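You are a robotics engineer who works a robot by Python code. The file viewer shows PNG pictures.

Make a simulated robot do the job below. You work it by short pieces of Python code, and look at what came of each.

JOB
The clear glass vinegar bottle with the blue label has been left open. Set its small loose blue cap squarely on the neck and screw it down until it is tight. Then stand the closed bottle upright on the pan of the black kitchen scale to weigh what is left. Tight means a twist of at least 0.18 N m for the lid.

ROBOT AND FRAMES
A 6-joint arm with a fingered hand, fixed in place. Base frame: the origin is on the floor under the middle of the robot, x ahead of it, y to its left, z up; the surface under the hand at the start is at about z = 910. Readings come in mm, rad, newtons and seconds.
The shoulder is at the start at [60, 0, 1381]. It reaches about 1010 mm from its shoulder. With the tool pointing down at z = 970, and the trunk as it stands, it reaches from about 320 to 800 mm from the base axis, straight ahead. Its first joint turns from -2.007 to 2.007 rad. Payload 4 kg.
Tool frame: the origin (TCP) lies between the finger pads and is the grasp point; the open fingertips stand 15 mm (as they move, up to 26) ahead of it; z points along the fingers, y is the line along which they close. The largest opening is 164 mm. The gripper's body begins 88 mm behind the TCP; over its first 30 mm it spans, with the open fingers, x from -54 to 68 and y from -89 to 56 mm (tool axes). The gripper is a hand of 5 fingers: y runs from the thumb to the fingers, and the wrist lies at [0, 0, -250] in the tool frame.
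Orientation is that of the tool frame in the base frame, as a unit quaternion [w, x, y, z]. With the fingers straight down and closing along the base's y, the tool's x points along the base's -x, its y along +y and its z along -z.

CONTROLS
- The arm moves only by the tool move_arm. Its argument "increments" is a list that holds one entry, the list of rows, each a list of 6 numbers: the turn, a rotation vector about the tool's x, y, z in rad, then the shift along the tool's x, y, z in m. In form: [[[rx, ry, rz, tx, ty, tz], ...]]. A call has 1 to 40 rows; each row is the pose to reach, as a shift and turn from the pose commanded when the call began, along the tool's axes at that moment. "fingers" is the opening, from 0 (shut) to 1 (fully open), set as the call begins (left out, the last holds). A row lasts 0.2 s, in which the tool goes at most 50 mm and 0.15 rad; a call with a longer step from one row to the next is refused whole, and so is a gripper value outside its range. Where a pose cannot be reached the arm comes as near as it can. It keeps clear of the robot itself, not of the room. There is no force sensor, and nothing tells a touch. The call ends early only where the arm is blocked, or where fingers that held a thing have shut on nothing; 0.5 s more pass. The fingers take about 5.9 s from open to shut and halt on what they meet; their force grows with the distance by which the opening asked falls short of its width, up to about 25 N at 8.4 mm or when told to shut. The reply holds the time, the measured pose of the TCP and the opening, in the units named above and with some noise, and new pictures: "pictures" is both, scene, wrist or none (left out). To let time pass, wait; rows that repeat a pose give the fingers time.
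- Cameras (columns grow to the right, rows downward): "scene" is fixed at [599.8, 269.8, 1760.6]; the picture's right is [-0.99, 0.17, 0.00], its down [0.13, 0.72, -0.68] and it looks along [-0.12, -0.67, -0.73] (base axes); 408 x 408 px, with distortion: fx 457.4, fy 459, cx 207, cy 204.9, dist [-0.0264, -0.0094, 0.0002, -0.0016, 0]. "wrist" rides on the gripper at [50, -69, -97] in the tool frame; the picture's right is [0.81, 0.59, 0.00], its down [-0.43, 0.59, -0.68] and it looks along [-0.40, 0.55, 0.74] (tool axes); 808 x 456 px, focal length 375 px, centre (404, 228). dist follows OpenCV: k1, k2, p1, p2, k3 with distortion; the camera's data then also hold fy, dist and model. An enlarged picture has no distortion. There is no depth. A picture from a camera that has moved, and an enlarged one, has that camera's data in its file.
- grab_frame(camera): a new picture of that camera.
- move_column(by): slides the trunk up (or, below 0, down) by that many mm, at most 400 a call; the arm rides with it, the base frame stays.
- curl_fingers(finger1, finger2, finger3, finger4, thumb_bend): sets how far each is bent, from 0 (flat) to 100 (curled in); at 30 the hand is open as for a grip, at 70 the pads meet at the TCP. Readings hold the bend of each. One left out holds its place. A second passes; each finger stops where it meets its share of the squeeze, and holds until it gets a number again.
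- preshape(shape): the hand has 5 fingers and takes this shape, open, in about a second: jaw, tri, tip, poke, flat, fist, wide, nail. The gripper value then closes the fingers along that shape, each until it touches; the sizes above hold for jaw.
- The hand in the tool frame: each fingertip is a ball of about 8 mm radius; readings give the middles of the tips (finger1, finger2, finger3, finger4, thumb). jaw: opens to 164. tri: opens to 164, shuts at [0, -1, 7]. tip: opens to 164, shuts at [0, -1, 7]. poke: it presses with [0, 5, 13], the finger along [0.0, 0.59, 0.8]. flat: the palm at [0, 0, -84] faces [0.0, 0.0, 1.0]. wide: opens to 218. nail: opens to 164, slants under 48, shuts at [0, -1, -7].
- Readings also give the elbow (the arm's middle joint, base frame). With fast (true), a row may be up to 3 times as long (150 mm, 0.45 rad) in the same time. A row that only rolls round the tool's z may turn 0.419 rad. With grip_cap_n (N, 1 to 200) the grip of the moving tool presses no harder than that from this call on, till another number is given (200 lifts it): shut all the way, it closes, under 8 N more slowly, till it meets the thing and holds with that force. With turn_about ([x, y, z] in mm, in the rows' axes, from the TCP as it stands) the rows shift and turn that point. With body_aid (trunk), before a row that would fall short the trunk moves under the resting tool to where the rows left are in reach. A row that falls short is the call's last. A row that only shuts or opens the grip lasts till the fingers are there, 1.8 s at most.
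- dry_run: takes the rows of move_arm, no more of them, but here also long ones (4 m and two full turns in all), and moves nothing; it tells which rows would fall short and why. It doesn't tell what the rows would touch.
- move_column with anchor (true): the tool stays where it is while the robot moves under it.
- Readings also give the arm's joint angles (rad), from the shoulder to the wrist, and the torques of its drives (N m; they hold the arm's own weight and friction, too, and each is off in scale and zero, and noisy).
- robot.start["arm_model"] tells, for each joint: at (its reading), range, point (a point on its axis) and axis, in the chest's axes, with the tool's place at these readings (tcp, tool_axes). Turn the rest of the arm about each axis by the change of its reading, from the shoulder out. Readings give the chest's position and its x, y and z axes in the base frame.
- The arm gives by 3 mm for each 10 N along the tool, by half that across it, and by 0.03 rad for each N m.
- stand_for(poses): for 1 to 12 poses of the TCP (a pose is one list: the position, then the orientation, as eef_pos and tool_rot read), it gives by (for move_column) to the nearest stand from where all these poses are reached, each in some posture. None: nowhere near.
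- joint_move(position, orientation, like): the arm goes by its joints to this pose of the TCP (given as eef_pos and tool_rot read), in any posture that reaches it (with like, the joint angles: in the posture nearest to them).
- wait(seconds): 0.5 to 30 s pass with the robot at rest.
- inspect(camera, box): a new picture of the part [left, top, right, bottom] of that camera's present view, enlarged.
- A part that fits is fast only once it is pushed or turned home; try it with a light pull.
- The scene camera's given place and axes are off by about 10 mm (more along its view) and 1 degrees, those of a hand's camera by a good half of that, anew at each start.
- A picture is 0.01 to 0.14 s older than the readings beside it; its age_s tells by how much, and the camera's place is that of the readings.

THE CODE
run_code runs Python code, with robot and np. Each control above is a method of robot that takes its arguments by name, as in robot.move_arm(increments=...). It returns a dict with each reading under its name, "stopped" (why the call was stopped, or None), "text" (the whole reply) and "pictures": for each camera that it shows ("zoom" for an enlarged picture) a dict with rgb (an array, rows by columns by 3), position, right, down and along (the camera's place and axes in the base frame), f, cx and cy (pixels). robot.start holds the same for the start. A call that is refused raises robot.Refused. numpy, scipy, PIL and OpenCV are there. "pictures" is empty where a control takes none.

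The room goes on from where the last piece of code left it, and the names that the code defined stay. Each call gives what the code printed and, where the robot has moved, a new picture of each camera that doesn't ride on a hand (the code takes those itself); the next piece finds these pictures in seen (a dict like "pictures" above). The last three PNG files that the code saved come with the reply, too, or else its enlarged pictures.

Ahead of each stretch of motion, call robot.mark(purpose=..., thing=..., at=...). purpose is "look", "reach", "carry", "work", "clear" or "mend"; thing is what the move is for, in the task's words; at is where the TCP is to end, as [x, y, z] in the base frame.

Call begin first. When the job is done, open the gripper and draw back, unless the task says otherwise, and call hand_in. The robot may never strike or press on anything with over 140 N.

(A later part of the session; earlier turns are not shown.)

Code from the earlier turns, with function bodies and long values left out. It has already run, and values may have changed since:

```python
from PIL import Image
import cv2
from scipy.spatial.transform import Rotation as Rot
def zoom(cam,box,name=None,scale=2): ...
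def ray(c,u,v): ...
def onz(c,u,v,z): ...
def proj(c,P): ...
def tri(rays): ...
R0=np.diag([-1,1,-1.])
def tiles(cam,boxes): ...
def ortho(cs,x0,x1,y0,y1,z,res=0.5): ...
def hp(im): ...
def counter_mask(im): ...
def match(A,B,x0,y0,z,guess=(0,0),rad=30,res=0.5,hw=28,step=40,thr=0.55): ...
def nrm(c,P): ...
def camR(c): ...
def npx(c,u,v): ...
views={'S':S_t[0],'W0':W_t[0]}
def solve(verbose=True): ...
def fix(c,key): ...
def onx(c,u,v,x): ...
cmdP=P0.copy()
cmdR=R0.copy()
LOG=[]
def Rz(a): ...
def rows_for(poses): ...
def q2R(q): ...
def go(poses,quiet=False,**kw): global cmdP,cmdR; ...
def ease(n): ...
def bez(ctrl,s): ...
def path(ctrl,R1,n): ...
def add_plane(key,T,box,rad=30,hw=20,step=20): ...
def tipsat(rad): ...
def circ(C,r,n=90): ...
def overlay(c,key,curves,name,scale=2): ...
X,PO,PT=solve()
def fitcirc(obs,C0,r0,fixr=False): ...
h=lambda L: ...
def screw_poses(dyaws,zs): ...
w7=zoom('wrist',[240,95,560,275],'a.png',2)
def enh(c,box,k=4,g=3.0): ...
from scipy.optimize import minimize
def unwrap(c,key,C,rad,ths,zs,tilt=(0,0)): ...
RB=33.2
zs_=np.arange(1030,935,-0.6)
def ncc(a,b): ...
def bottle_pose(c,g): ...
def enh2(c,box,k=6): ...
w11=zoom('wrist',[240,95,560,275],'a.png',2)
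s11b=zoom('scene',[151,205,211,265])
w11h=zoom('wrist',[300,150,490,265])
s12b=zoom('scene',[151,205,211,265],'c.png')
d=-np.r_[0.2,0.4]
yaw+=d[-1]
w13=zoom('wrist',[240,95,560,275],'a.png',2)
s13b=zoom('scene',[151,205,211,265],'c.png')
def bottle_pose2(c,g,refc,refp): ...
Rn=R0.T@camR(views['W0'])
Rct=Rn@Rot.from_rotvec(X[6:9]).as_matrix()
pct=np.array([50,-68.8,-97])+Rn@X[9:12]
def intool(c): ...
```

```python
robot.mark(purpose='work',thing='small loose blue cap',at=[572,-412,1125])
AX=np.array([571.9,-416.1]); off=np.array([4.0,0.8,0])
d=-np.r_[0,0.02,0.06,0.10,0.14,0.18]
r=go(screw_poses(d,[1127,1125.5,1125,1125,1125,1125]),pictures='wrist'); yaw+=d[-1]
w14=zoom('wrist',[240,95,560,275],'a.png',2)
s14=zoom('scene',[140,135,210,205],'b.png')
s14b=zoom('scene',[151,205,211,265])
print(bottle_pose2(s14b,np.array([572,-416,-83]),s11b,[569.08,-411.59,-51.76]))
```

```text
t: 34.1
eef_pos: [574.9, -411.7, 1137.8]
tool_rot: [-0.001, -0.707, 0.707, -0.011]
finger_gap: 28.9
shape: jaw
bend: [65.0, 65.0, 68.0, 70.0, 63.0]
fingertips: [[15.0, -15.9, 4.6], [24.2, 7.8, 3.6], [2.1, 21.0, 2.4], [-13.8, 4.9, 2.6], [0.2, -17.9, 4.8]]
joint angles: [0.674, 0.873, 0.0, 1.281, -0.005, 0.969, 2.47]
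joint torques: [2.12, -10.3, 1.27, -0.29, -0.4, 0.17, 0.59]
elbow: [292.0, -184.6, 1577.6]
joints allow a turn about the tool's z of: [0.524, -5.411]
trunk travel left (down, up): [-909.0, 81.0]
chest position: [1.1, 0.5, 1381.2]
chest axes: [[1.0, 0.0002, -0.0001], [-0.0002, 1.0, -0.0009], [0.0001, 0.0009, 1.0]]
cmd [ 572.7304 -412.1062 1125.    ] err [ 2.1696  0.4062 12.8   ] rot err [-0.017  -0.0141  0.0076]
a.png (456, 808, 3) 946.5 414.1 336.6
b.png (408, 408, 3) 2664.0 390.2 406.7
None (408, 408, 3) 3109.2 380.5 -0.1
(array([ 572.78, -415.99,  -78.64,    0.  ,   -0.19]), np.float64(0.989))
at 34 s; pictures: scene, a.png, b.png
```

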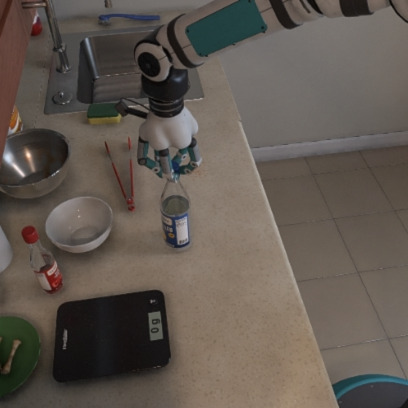

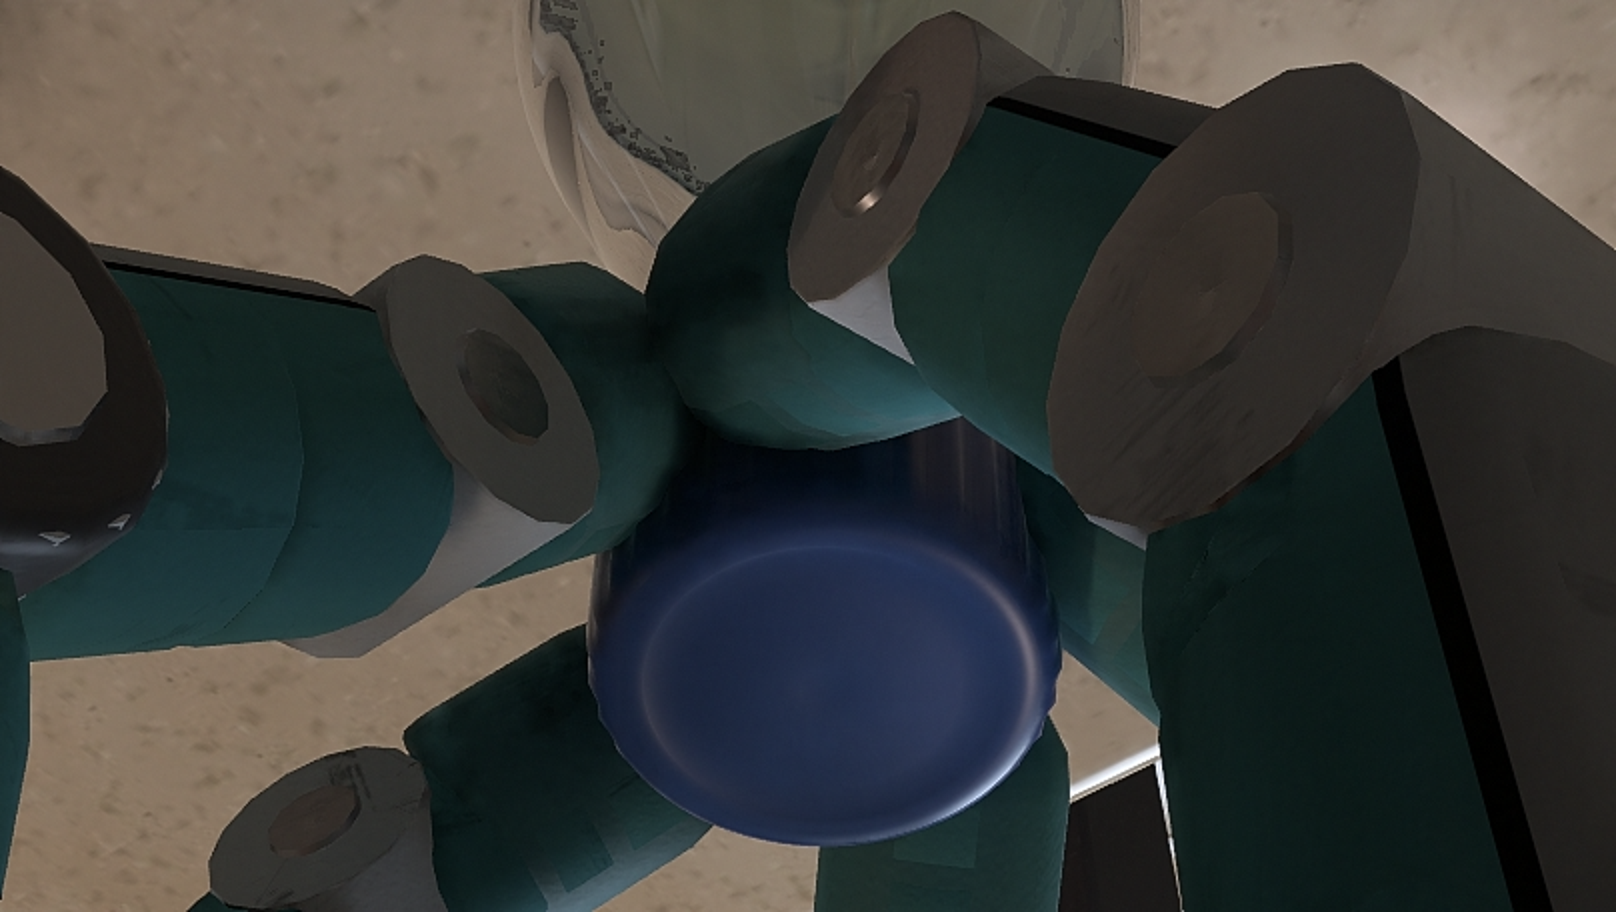

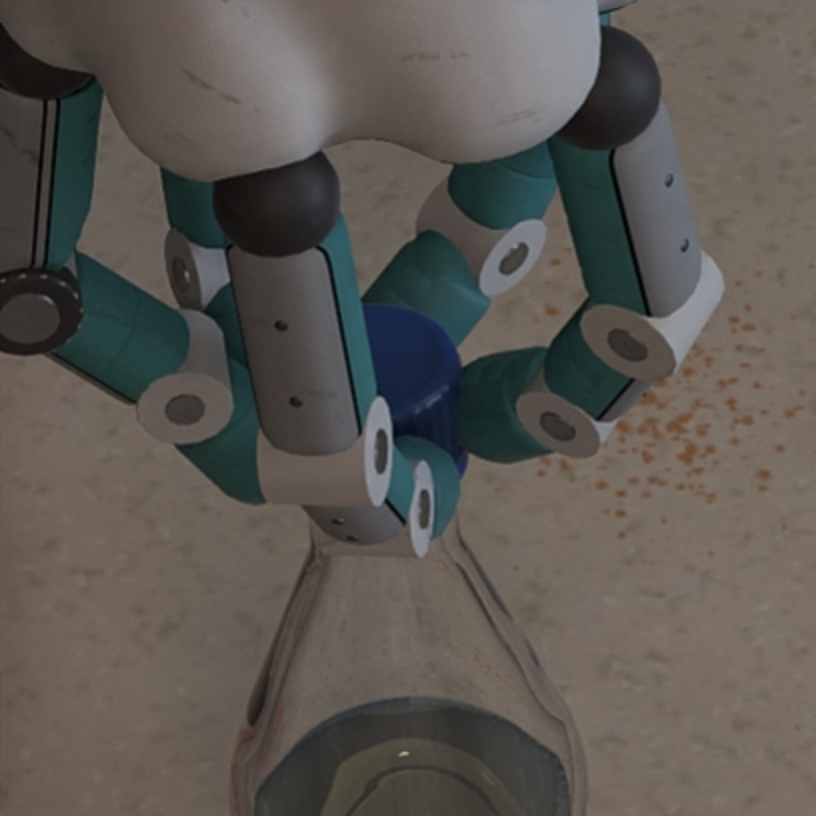

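```python
for i in range(2):
    r=robot.wait(seconds=0.5); print(r['t'],r['eef_pos'],r['tool_rot'],r['joint torques'],r['joint angles'][-1])
```

```text
34.6 [574.9, -411.5, 1137.8] [0.0, -0.706, 0.708, -0.012] [1.21, -10.47, 1.19, -0.14, -0.43, 0.07, 0.59] 2.473
35.1 [574.9, -411.7, 1137.8] [0.0, -0.706, 0.708, -0.012] [2.07, -10.05, 1.0, -0.48, -0.46, 0.11, 0.57] 2.473
at 35 s; pictures: scene
```

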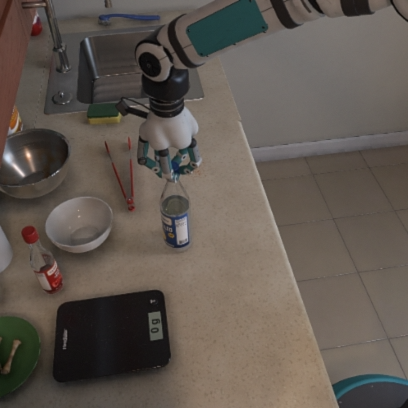

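```python
robot.mark(purpose='work',thing='small loose blue cap',at=[574,-411.5,1124])
AX=AX+np.array([1.2,0.6])
d=-np.r_[0.04,0.09,0.13]
r=go(screw_poses(d,[1124.5,1124,1124]),pictures='wrist'); yaw+=d[-1]
w15=zoom('wrist',[240,95,560,275],'a.png',1)
s15=zoom('scene',[140,135,210,205],'b.png')
s15b=zoom('scene',[151,205,211,265])
bp=bottle_pose2(s15b,np.array([573,-416,-83]),s11b,[569.08,-411.59,-51.76]); print(bp)
```

```text
t: 36.1
eef_pos: [576.8, -411.6, 1138.5]
tool_rot: [0.0, -0.661, 0.751, -0.008]
finger_gap: 29.1
shape: jaw
bend: [65.0, 65.0, 68.0, 70.0, 63.0]
fingertips: [[15.4, -16.7, 3.7], [24.2, 6.3, 2.8], [4.7, 21.7, 2.0], [-12.6, 4.9, 2.7], [0.2, -17.9, 4.8]]
joint angles: [0.672, 0.88, 0.0, 1.269, -0.003, 0.977, 2.601]
joint torques: [1.83, -9.98, 1.06, -0.06, -0.59, 0.31, 0.57]
elbow: [291.8, -184.4, 1575.8]
joints allow a turn about the tool's z of: [0.349, -5.585]
trunk travel left (down, up): [-909.0, 81.0]
chest position: [1.1, 0.3, 1381.2]
chest axes: [[1.0, 0.0001, -0.0001], [-0.0001, 1.0, -0.0007], [0.0001, 0.0007, 1.0]]
cmd [ 574.4411 -411.6476 1124.    ] err [ 2.3589  0.0476 14.5   ] rot err [-0.0121 -0.0105  0.0103]
a.png (456, 808, 3) 946.5 414.1 336.6
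b.png (408, 408, 3) 2664.0 390.2 406.7
None (408, 408, 3) 3109.2 380.5 -0.1
(array([ 573.97, -416.23,  -82.64,   -0.05,   -0.22]), np.float64(0.987))
at 36 s; pictures: scene, a.png, b.png
```

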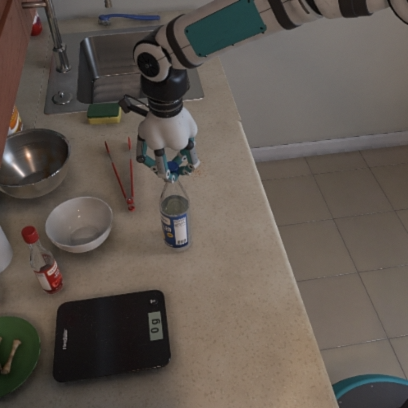

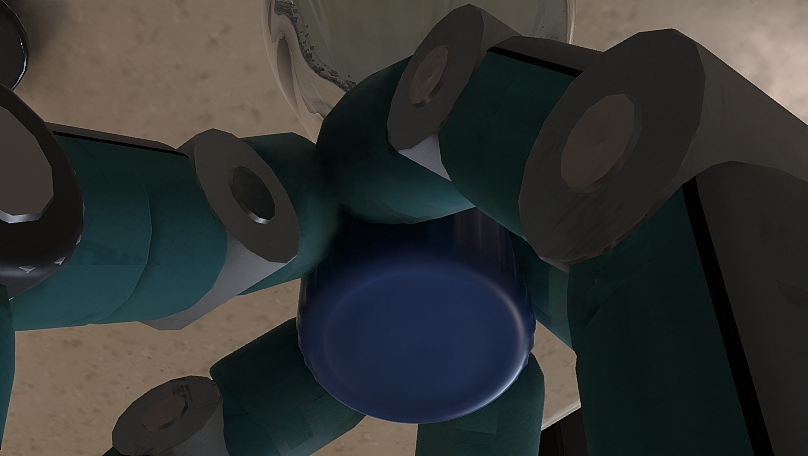

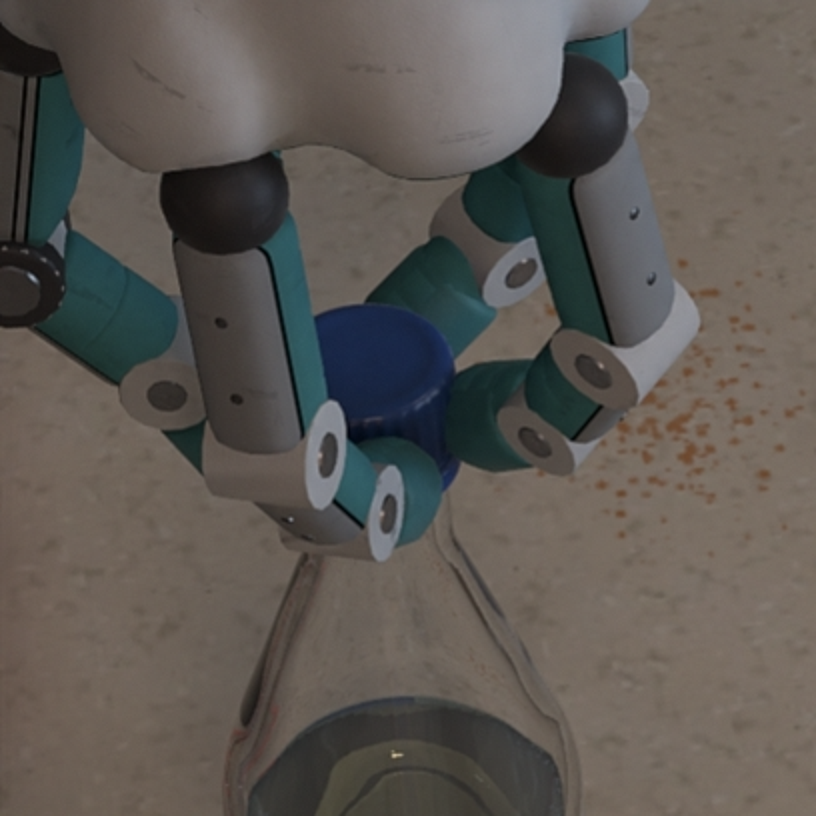

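```python
Rt=Rot.from_rotvec(np.radians(-12)*np.array([0.63,0.777,0])).as_matrix()@Rz(yaw+0.1)@R0
Pt=np.array([573.6,-416.8,1135.8])-Rt@np.array([0,1.0,6.0])
robot.mark(purpose='reach',thing='clear glass vinegar bottle',at=list(map(float,Pt)))
r=go(path([[576.2,-411.9,1138.6]],Rz(yaw+0.01)@R0,4),quiet=True)
print(r['eef_pos'],r['joint torques'])
ps=[(cmdP,cmdR)]*2+path([Pt],Rt,6)
r=go(ps,fingers=0.28,pictures='wrist')
w16=zoom('wrist',[300,150,490,265],'a.png',2)
s16=zoom('scene',[140,135,210,205],'b.png')
s16b=zoom('scene',[151,205,211,265])
bp=bottle_pose2(s16b,np.array([574,-416,-85]),s11b,[569.08,-411.59,-51.76]); print(bp)
Image.fromarray(w11h['rgb']).resize((1616,912),Image.BICUBIC).save('c.png')
```

```text
[575.8, -411.8, 1139.6] [1.33, -23.63, 1.05, -7.77, -0.41, 0.33, 0.41]
t: 40.8
eef_pos: [572.9, -413.8, 1140.2]
tool_rot: [0.013, -0.691, 0.715, -0.103]
finger_gap: 47.0
shape: jaw
bend: [59.0, 59.0, 59.0, 59.0, 58.0]
fingertips: [[29.9, -8.6, 6.3], [17.9, 24.5, 6.0], [-18.1, 24.5, 5.9], [-29.9, -9.3, 6.1], [-0.1, -31.0, 5.6]]
joint angles: [0.681, 0.75, 0.0, 1.506, 0.0, 0.677, 2.498]
joint torques: [0.64, -24.81, 1.2, -8.65, -0.23, -0.22, 0.36]
elbow: [269.7, -169.6, 1612.2]
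joints allow a turn about the tool's z of: [0.524, -5.411]
trunk travel left (down, up): [-909.0, 81.0]
chest position: [1.8, -0.2, 1381.3]
chest axes: [[1.0, 0.0, -0.0014], [0.0, 1.0, 0.0006], [0.0014, -0.0006, 1.0]]
cmd [ 573.6164 -416.0407 1141.8352] err [-0.7164  2.2407 -1.6352] rot err [0.0011 0.001  0.0035]
a.png (456, 808, 3) 1486.4 439.7 309.3
b.png (408, 408, 3) 2664.0 390.2 406.7
None (408, 408, 3) 3109.2 380.5 -0.1
(array([ 574.51, -416.08,  -85.05,   -0.01,    0.03]), np.float64(0.99))
at 41 s; pictures: scene, a.png, b.png, c.png
```

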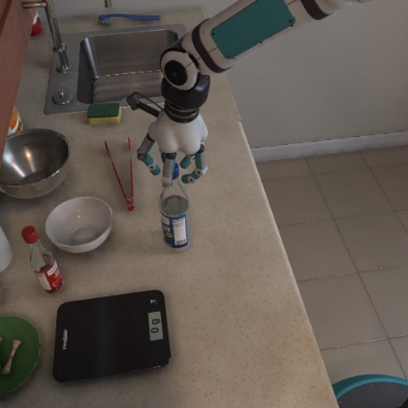

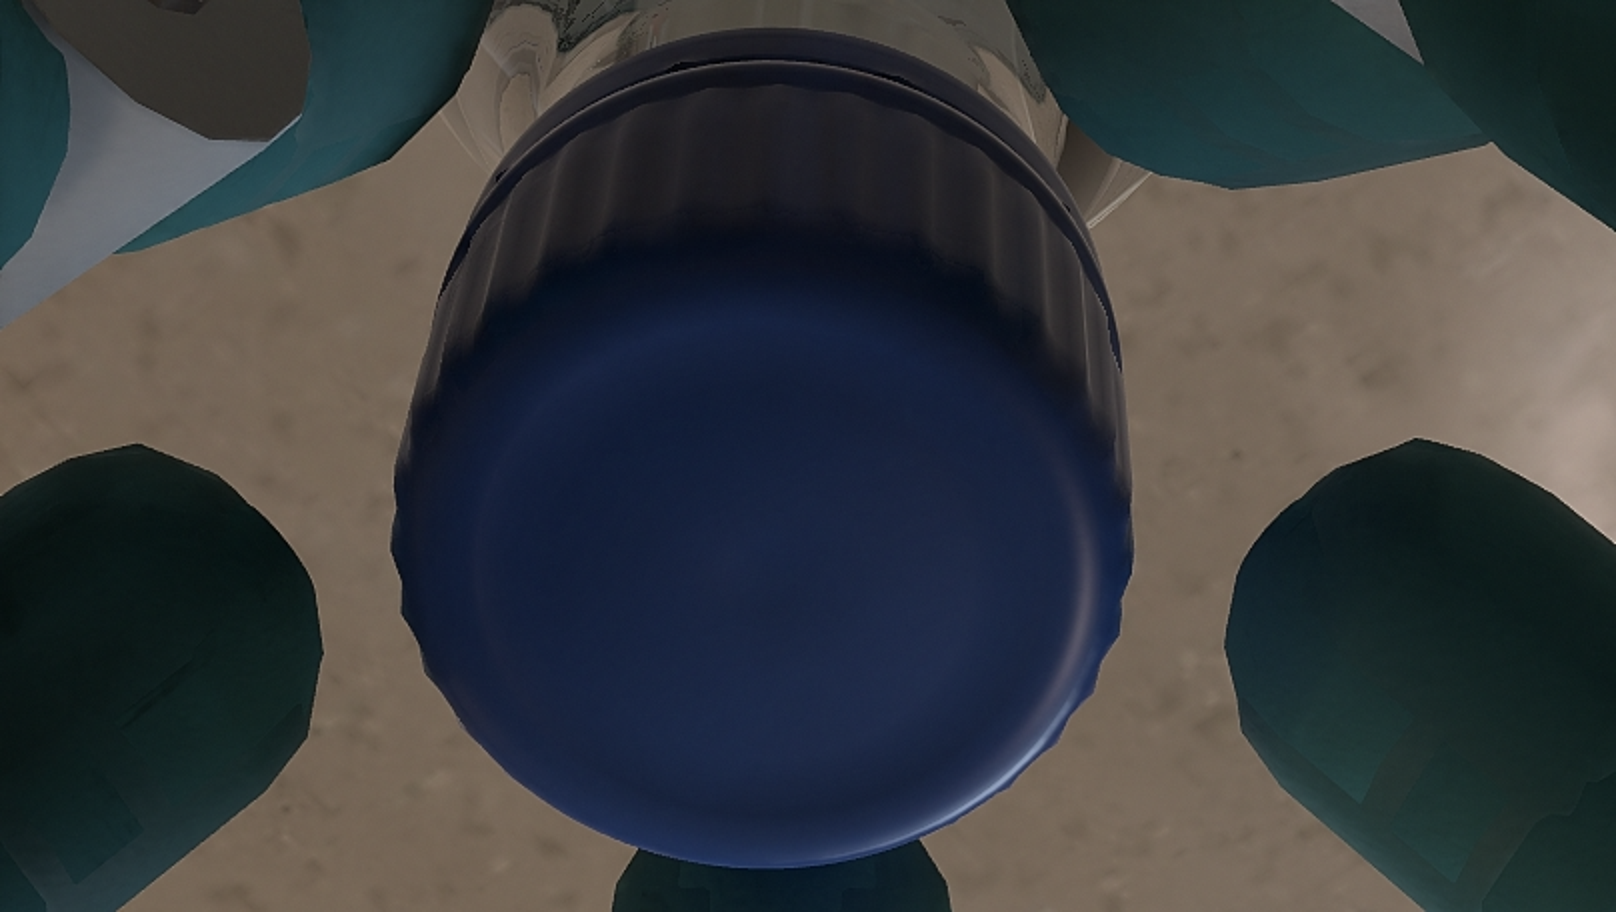

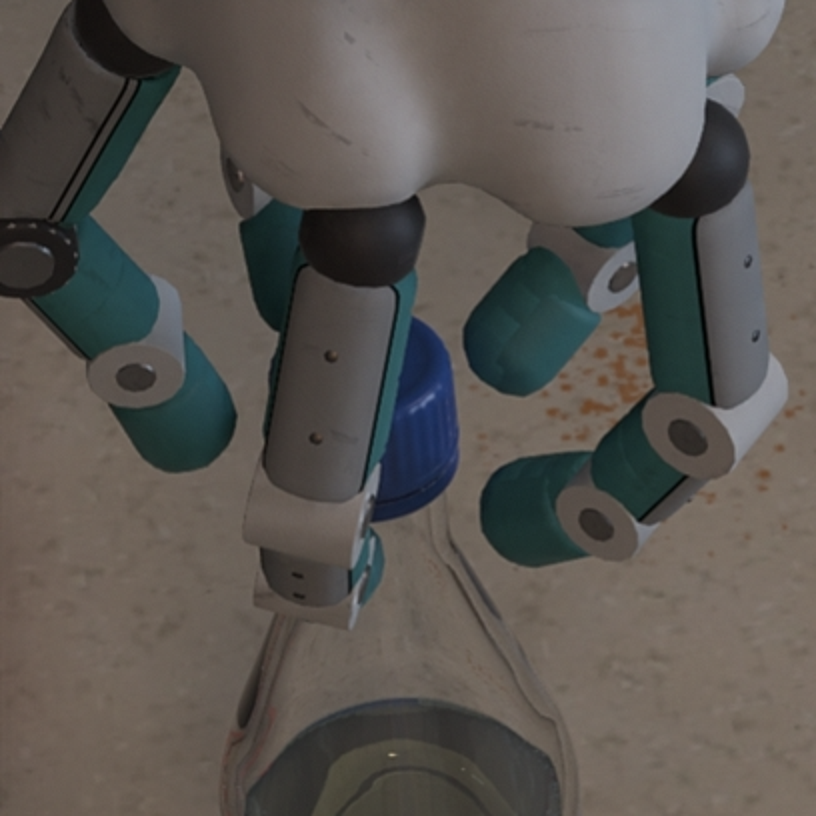

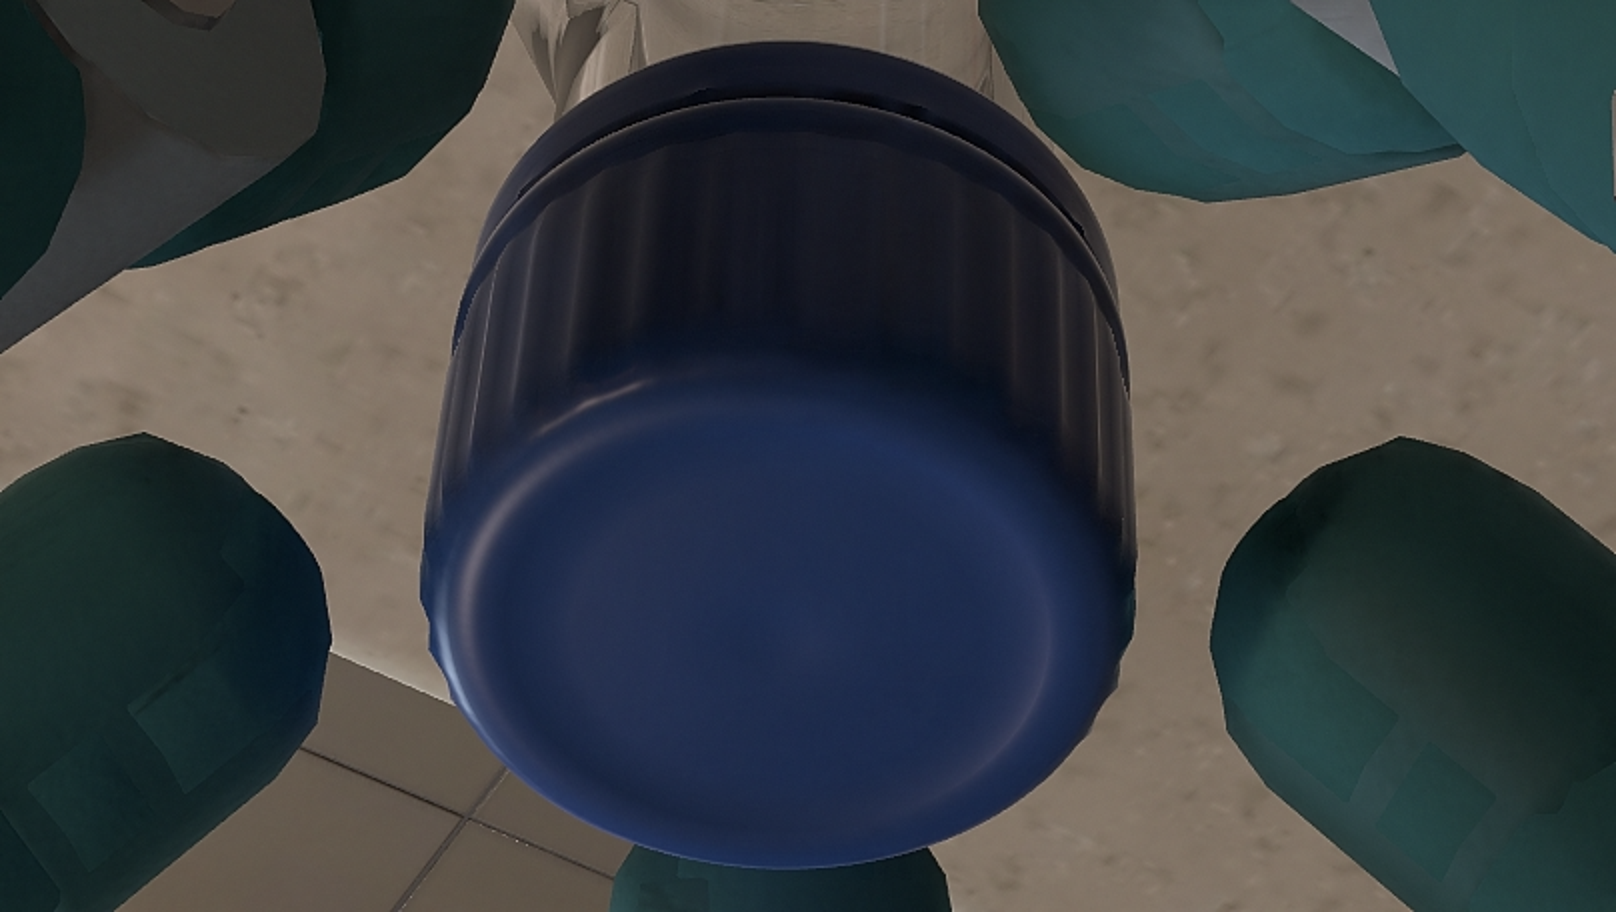

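```python
robot.mark(purpose='reach',thing='clear glass vinegar bottle',at=[574.4,-417,1142.8])
r=go([(np.array([574.4,-417.0,1142.8]),cmdR)]*2,fingers=0.0,quiet=True); print(r['eef_pos'],r['finger_gap'],r['joint torques'],r['fingertips'])
Pgrip=cmdP.copy()
sb=zoom('scene',[151,205,211,265]); print(bottle_pose2(sb,np.array([574,-416,-85]),s11b,[569.08,-411.59,-51.76]))
if 22<r['finger_gap']<32:
    robot.mark(purpose='carry',thing='clear glass vinegar bottle',at=[735,-199.5,1161])
    r=go(path([Pgrip+[0,0,25],Pgrip+[3,4,44]],cmdR,6))
    s17=zoom('scene',[115,130,245,260],'a.png')
```

```text
[573.5, -416.3, 1141.1] 30.1 [0.59, -25.22, 1.29, -8.46, -0.26, -0.04, 0.36] [[22.5, -7.1, 6.8], [12.1, 18.6, 7.0], [-12.8, 18.2, 7.2], [-23.3, -6.7, 6.2], [-0.2, -23.4, 6.8]]
None (408, 408, 3) 3109.2 380.5 -0.1
(array([ 574.49, -416.07,  -85.05,   -0.03,    0.07]), np.float64(0.99))
t: 43.5
eef_pos: [576.4, -411.1, 1184.4]
tool_rot: [0.013, -0.691, 0.715, -0.101]
finger_gap: 28.6
shape: jaw
bend: [65.0, 65.0, 64.0, 64.0, 63.0]
fingertips: [[19.6, -4.7, 6.0], [10.5, 16.1, 5.2], [-12.8, 17.4, 6.3], [-19.3, -5.9, 6.3], [0.7, -21.1, 6.4]]
joint angles: [0.672, 0.686, 0.0, 1.492, -0.002, 0.759, 2.506]
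joint torques: [0.36, -29.36, 0.82, -12.43, -0.37, -0.65, 0.41]
elbow: [257.0, -157.2, 1629.2]
joints allow a turn about the tool's z of: [0.524, -5.411]
trunk travel left (down, up): [-909.0, 81.0]
chest position: [1.5, -1.6, 1381.2]
chest axes: [[1.0, 0.0, -0.0021], [0.0, 1.0, 0.001], [0.0021, -0.001, 1.0]]
cmd [ 577.4 -413.  1186.8] err [-1.   1.9 -2.4] rot err [0.0039 0.0038 0.0035]
a.png (408, 408, 3) 1433.8 288.5 235.0
at 43 s; pictures: scene, a.png
```

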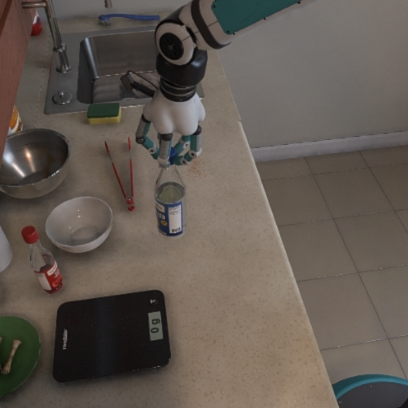

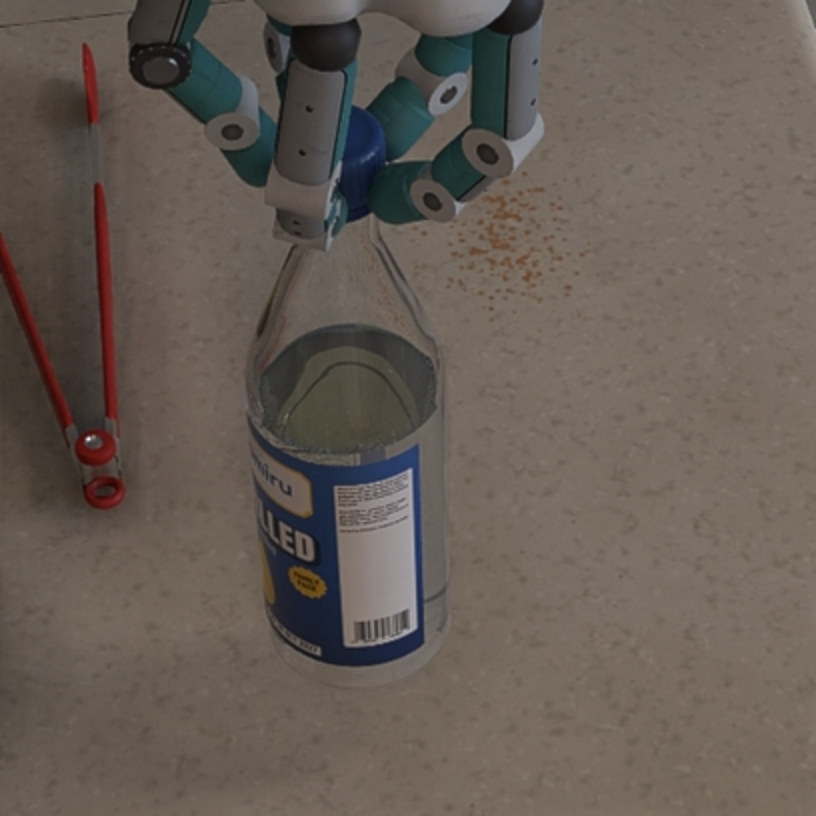

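```python
def held_pose(c,capxy,dz0,th0g):
    # bottle axis through the cap; unknown: lift, lean x, lean y, turn
    refp=[574.49,-416.07]; th=np.radians(np.arange(72,140,1.0)); zs=np.arange(1030,935,-0.8)
    ref=cv2.GaussianBlur(unwrap(sb,'S',refp,RB,th,zs),(0,0),0.6)
    def f(x):
        t=x[1:3]/100; C=np.array(capxy)+t*(np.mean(zs)-1136)
        return -ncc(ref,unwrap(c,'S',C,RB,th+np.radians(x[3]),zs+x[0],t))
    x0=np.r_[dz0,0,0,th0g]; s=minimize(f,x0,method='Nelder-Mead',options=dict(initial_simplex=np.vstack([x0,x0+np.eye(4)*0.8]),xatol=0.01,fatol=1e-5,maxiter=600)); return s.x.round(2),round(-s.fun,3)
print(held_pose(s17,[577.4,-411.3],43,0))
cv=[circ([577.4,-411.3,911.5+43],31.5),circ([577.4,-411.3,1124.4+43],15.3),circ([577.4,-411.3,1145+43],14)]
overlay(s17,'S',cv,'a.png')
Rp=Rz(0.39)@cmdR
rel=np.array([574.5,-416.1,0])-np.r_[Pgrip[:2],0]
Pp=np.array([735,-199.3,Pgrip[2]+18.5])-Rz(0.39)@rel
ps=path([[650,-315,1190],Pp+[-4,-5,26],Pp+[0,0,9]],Rp,16)
for P,R in ps: print(P.round(0),(P-250*R[:,2]).round(0))
print(robot.dry_run(increments=[rows_for(ps)])['text'])
```

```text
(array([41.6 , -2.97,  2.64, -0.35]), np.float64(0.992))
[ 580. -410. 1187.] [ 539. -377. 1431.]
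[ 587. -400. 1187.] [ 546. -368. 1432.]
[ 598. -386. 1188.] [ 556. -354. 1432.]
[ 612. -367. 1188.] [ 569. -336. 1432.]
[ 628. -344. 1188.] [ 585. -315. 1433.]
[ 646. -320. 1188.] [ 602. -293. 1432.]
[ 665. -295. 1187.] [ 619. -269. 1432.]
[ 682. -272. 1186.] [ 636. -247. 1431.]
[ 698. -250. 1185.] [ 651. -228. 1429.]
[ 711. -233. 1182.] [ 663. -212. 1427.]
[ 721. -219. 1180.] [ 673. -200. 1424.]
[ 728. -210. 1177.] [ 679. -192. 1422.]
[ 732. -204. 1175.] [ 683. -187. 1419.]
[ 734. -201. 1172.] [ 685. -186. 1417.]
[ 735. -200. 1171.] [ 685. -185. 1415.]
[ 735. -200. 1170.] [ 685. -185. 1415.]
every row is in reach
fingertips at the last pose, as now bent (base frame): [[748.0, -216.0, 1167.0], [726.0, -216.0, 1162.0], [717.0, -194.0, 1159.0], [736.0, -179.0, 1162.0], [756.0, -192.0, 1167.0]]
at 43 s; pictures: scene, a.png
```

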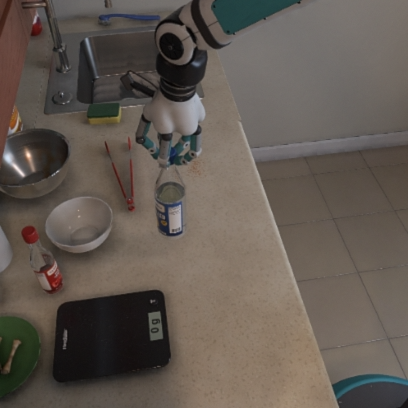

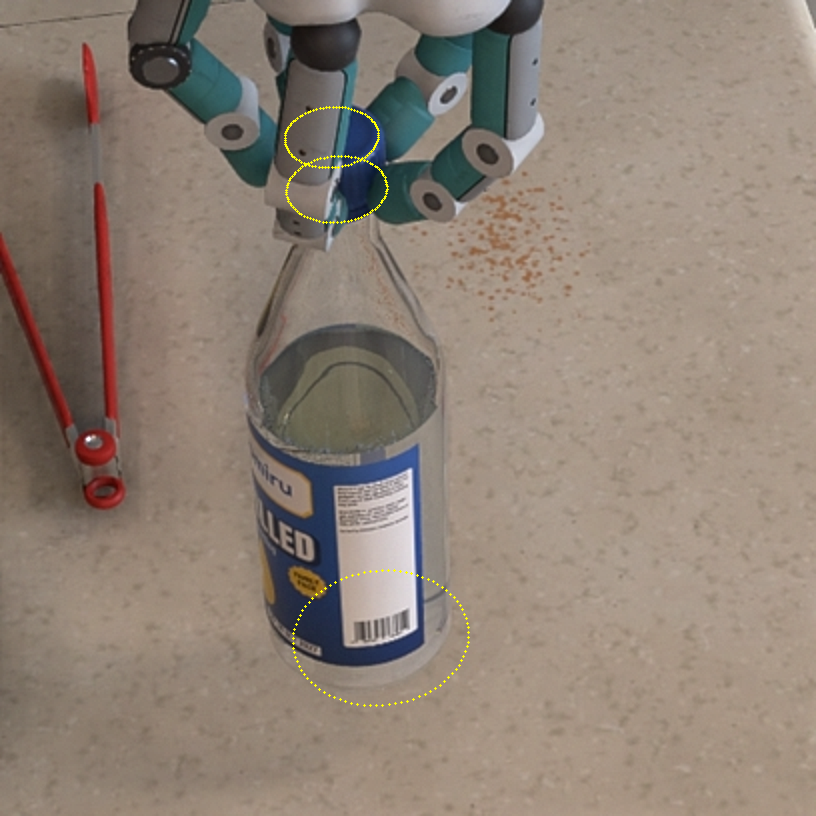

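```python
Rp=Rz(0.39)@Rot.from_rotvec(0.036*np.array([0.66,0.75,0])).as_matrix()@cmdR
Pp=np.array([733,-199.3,Pgrip[2]+18.5])-Rz(0.39)@rel
robot.mark(purpose='carry',thing='clear glass vinegar bottle',at=list(map(float,Pp)))
r=go(path([[650,-315,1191],Pp+[-4,-5,27],Pp+[0,0,10]],Rp,16),pictures='wrist')
Image.fromarray(r['pictures']['wrist']['rgb']).save('b.png')
s18=zoom('scene',[25,215,180,370])
C=[733.3,-199.3]; dz=26.2
overlay(s18,'S',[circ([*C,911.5+dz],31.5),circ([*C,1124.4+dz],15.3),circ([*C,1145+dz],14)],'a.png')
print(held_pose(s18,C,dz,22.3))
```

```text
t: 47.6
eef_pos: [734.3, -199.6, 1170.3]
tool_rot: [-0.027, 0.817, -0.57, 0.084]
finger_gap: 28.9
shape: jaw
bend: [65.0, 65.0, 64.0, 64.0, 63.0]
fingertips: [[18.5, -6.0, 5.9], [10.5, 16.1, 5.2], [-12.8, 17.4, 6.3], [-20.0, -7.7, 6.3], [0.4, -20.2, 4.6]]
joint angles: [0.288, 0.833, 0.0, 1.271, -0.003, 0.859, 2.503]
joint torques: [0.23, -31.44, 0.93, -12.75, -0.36, -0.44, 0.43]
elbow: [335.0, -80.4, 1590.9]
joints allow a turn about the tool's z of: [0.524, -5.411]
trunk travel left (down, up): [-909.0, 81.0]
chest position: [4.2, -0.2, 1380.8]
chest axes: [[1.0, 0.0, -0.0028], [0.0, 1.0, 0.0001], [0.0028, -0.0001, 1.0]]
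cmd [ 733.2497 -200.1704 1171.3   ] err [ 1.0503  0.5704 -1.    ] rot err [-0.0035 -0.0022 -0.    ]
None (408, 408, 3) 1195.2 478.3 -25.7
(array([27.35, -1.79,  0.87, 21.47]), np.float64(0.972))
at 48 s; pictures: scene, b.png, a.png
```

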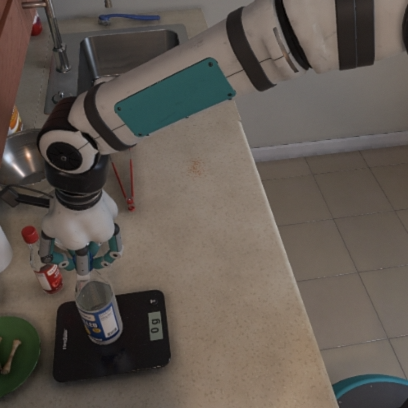

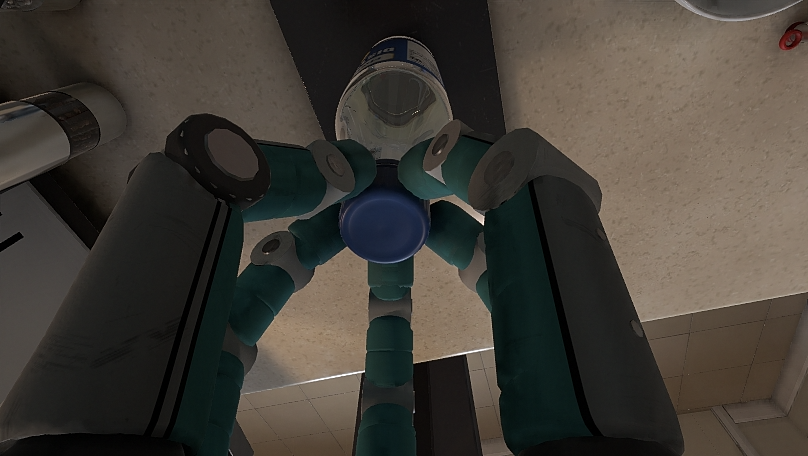

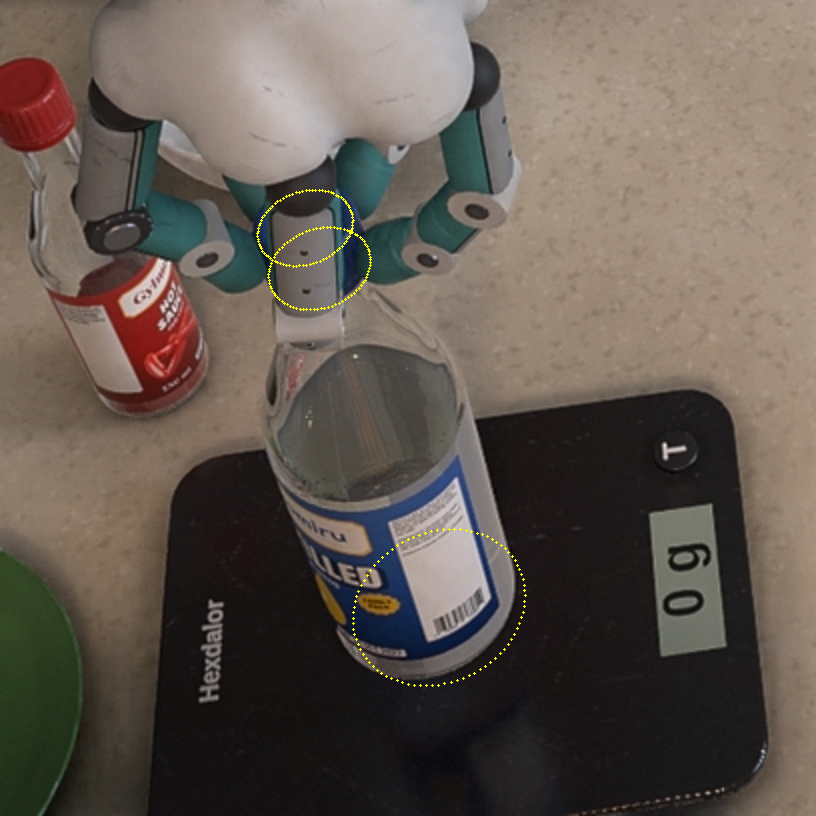

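```python
Rp2=Rot.from_rotvec(0.016*np.array([0.35,0.94,0])).as_matrix()@cmdR
robot.mark(purpose='carry',thing='clear glass vinegar bottle',at=[732.5,-200,1161])
r=go(path([[732.5,-200,1161]],Rp2,6))
s19=zoom('scene',[25,215,180,370],'a.png')
```

```text
t: 49.3
eef_pos: [733.1, -198.7, 1159.7]
tool_rot: [-0.027, 0.817, -0.571, 0.075]
finger_gap: 28.9
shape: jaw
bend: [65.0, 65.0, 64.0, 64.0, 63.0]
fingertips: [[18.5, -6.0, 5.9], [10.5, 16.1, 5.2], [-12.8, 17.4, 6.3], [-19.9, -6.3, 6.2], [0.4, -20.2, 4.6]]
joint angles: [0.291, 0.853, 0.0, 1.258, 0.007, 0.866, 2.496]
joint torques: [0.27, -32.34, 1.28, -12.27, -0.27, -0.5, 0.38]
elbow: [339.6, -84.3, 1584.3]
joints allow a turn about the tool's z of: [0.524, -5.411]
trunk travel left (down, up): [-909.0, 81.0]
chest position: [4.3, -0.2, 1380.7]
chest axes: [[1.0, 0.0, -0.0028], [0.0, 1.0, 0.0001], [0.0028, -0.0001, 1.0]]
cmd [ 732.5 -200.  1161. ] err [ 0.6  1.3 -1.3] rot err [ 0.0014 -0.0025 -0.0012]
a.png (408, 408, 3) 1195.2 478.3 -25.7
at 49 s; pictures: scene, a.png
```

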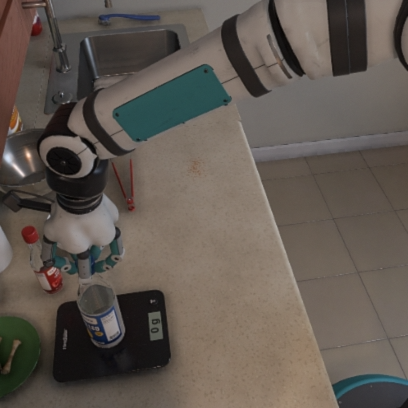

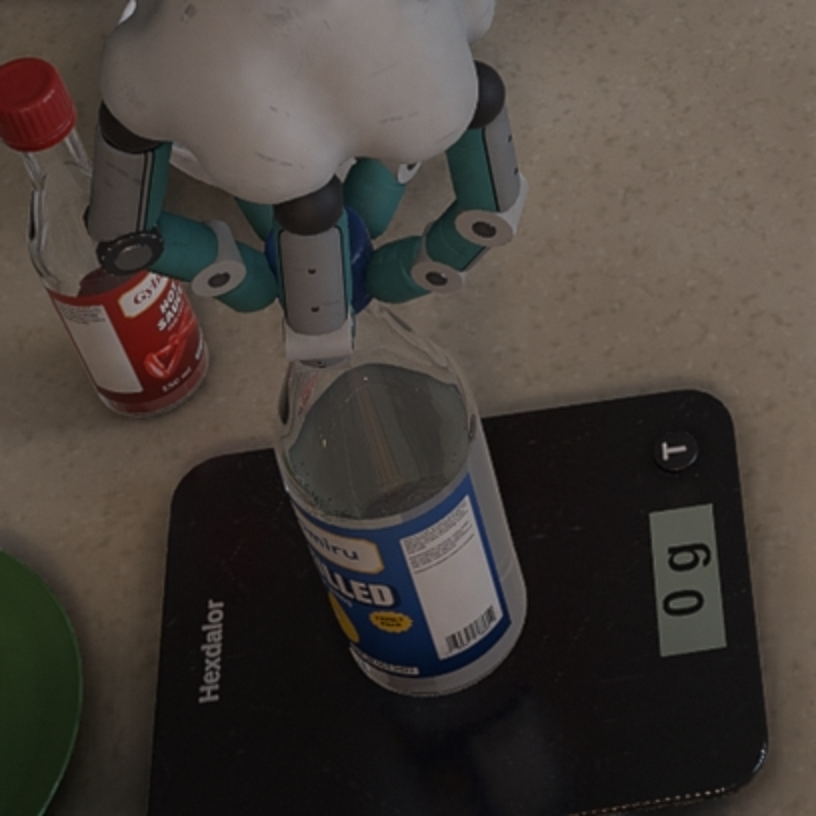

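```python
print(held_pose(s19,[732.5,-199],17,21.5))
robot.mark(purpose='carry',thing='clear glass vinegar bottle',at=[732.5,-200,1158])
r=go(path([[732.5,-200,1158]],cmdR,3))
s20=zoom('scene',[25,215,180,370],'a.png')
print(held_pose(s20,[732.5,-199],16,21.5))
```

```text
(array([17.55, -0.88, -0.06, 21.62]), np.float64(0.97))
t: 50.1
eef_pos: [733.1, -198.4, 1159.4]
tool_rot: [-0.027, 0.817, -0.571, 0.076]
finger_gap: 29.0
shape: jaw
bend: [65.0, 65.0, 64.0, 64.0, 63.0]
fingertips: [[18.5, -6.0, 5.9], [10.5, 16.1, 5.2], [-12.8, 17.4, 6.3], [-19.9, -6.3, 6.2], [0.4, -20.2, 4.6]]
joint angles: [0.291, 0.855, 0.0, 1.26, 0.007, 0.864, 2.496]
joint torques: [0.23, -29.37, 1.1, -11.34, -0.25, -0.14, 0.42]
elbow: [339.6, -84.3, 1584.3]
joints allow a turn about the tool's z of: [0.524, -5.411]
trunk travel left (down, up): [-909.0, 81.0]
chest position: [3.9, -0.1, 1380.8]
chest axes: [[1.0, 0.0, -0.0025], [0.0, 1.0, 0.0], [0.0025, 0.0, 1.0]]
cmd [ 732.5 -200.  1158. ] err [0.6 1.6 1.4] rot err [ 0.0002 -0.0041 -0.0012]
a.png (408, 408, 3) 1195.2 478.3 -25.7
(array([16.2 , -1.  ,  0.02, 21.89]), np.float64(0.968))
at 50 s; pictures: scene, a.png
```

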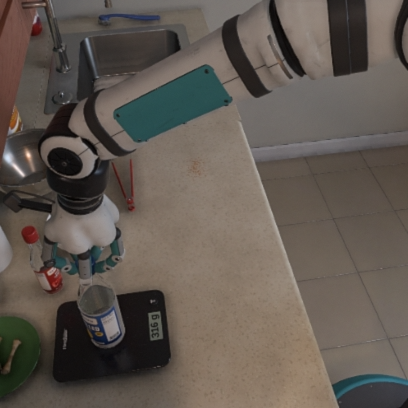

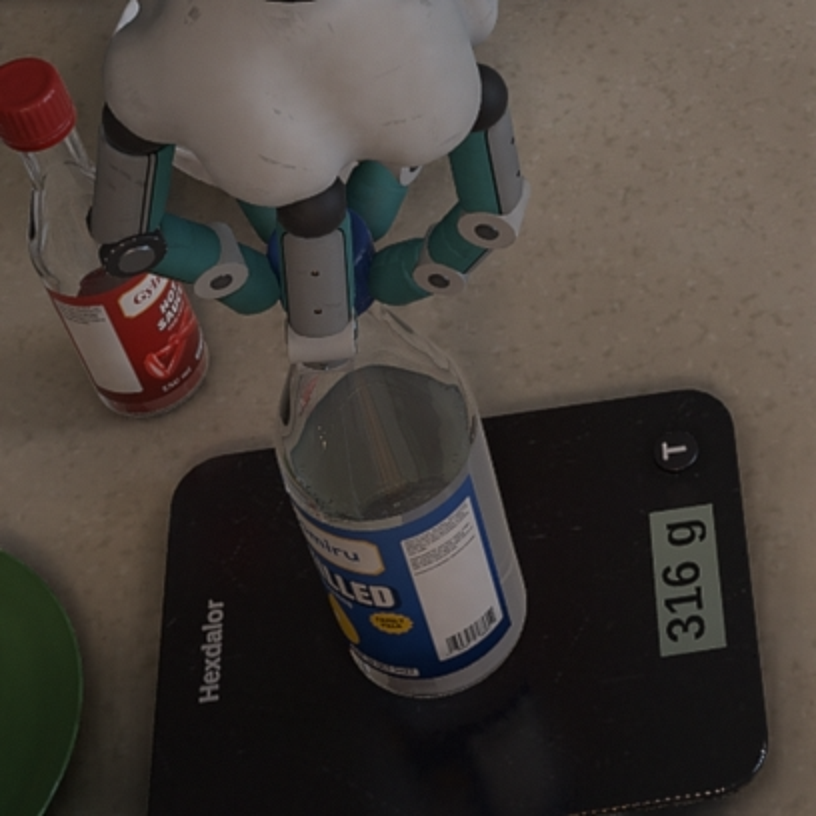

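```python
robot.mark(purpose='clear',thing='clear glass vinegar bottle',at=[560,-215,1250])
r=go([(cmdP,cmdR)],fingers=0.42,quiet=True); print(r['finger_gap'],r['joint torques'])
if r['finger_gap']>55:
    Rb=Rot.from_rotvec(-0.12*np.array([0.28,0.96,0])).as_matrix()@cmdR
    ps=path([[724,-198,1212],[712,-197,1228],[560,-215,1250]],Rb,12)
    for P,R in ps: print(P.round(0),(P-250*R[:,2]).round(0))
    r=go(ps,fingers=0.7)
s21=zoom('scene',[25,215,180,370],'a.png')
s22=zoom('scene',[60,240,120,300],'b.png')
f=robot.grab_frame(camera='scene')['pictures']['scene']['rgb']
Image.fromarray(np.hstack([robot.start['pictures']['scene']['rgb'],f])).resize((1632,816),Image.LANCZOS).save('c.png')
```

```text
68.3 [0.33, -27.07, 1.05, -9.4, -0.25, -0.14, 0.39]
[ 732. -200. 1161.] [ 694. -189. 1408.]
[ 730. -200. 1169.] [ 691. -188. 1416.]
[ 728. -199. 1181.] [ 686. -187. 1427.]
[ 723. -199. 1193.] [ 678. -186. 1439.]
[ 714. -199. 1205.] [ 666. -185. 1450.]
[ 700. -200. 1216.] [ 648. -185. 1460.]
[ 679. -202. 1225.] [ 624. -186. 1469.]
[ 652. -205. 1233.] [ 594. -188. 1476.]
[ 622. -208. 1240.] [ 560. -190. 1482.]
[ 592. -211. 1245.] [ 528. -193. 1486.]
[ 569. -214. 1249.] [ 504. -195. 1489.]
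[ 560. -215. 1250.] [ 494. -196. 1490.]
t: 54.7
eef_pos: [559.7, -213.5, 1248.3]
tool_rot: [-0.044, 0.812, -0.567, 0.131]
finger_gap: 113.5
shape: jaw
bend: [42.0, 42.0, 42.0, 42.0, 43.0]
fingertips: [[61.3, -20.2, 6.5], [38.7, 52.0, 6.8], [-38.6, 53.4, 6.5], [-62.3, -20.4, 7.0], [0.2, -64.7, 7.0]]
joint angles: [0.422, 0.274, 0.0, 1.963, 0.066, 0.63, 2.32]
joint torques: [0.11, -16.95, 1.08, -9.28, -0.32, -0.24, 0.44]
elbow: [182.8, -53.2, 1710.9]
joints allow a turn about the tool's z of: [0.698, -5.236]
trunk travel left (down, up): [-909.0, 81.0]
chest position: [1.4, 0.7, 1381.4]
chest axes: [[1.0, 0.0, -0.0012], [0.0, 1.0, -0.0001], [0.0012, 0.0001, 1.0]]
cmd [ 560. -215. 1250.] err [-0.3  1.5 -1.7] rot err [-0.0015  0.0007 -0.0008]
a.png (408, 408, 3) 1195.2 478.3 -25.7
b.png (408, 408, 3) 3092.2 996.0 -235.8
at 55 s; pictures: scene, a.png, b.png, c.png
```

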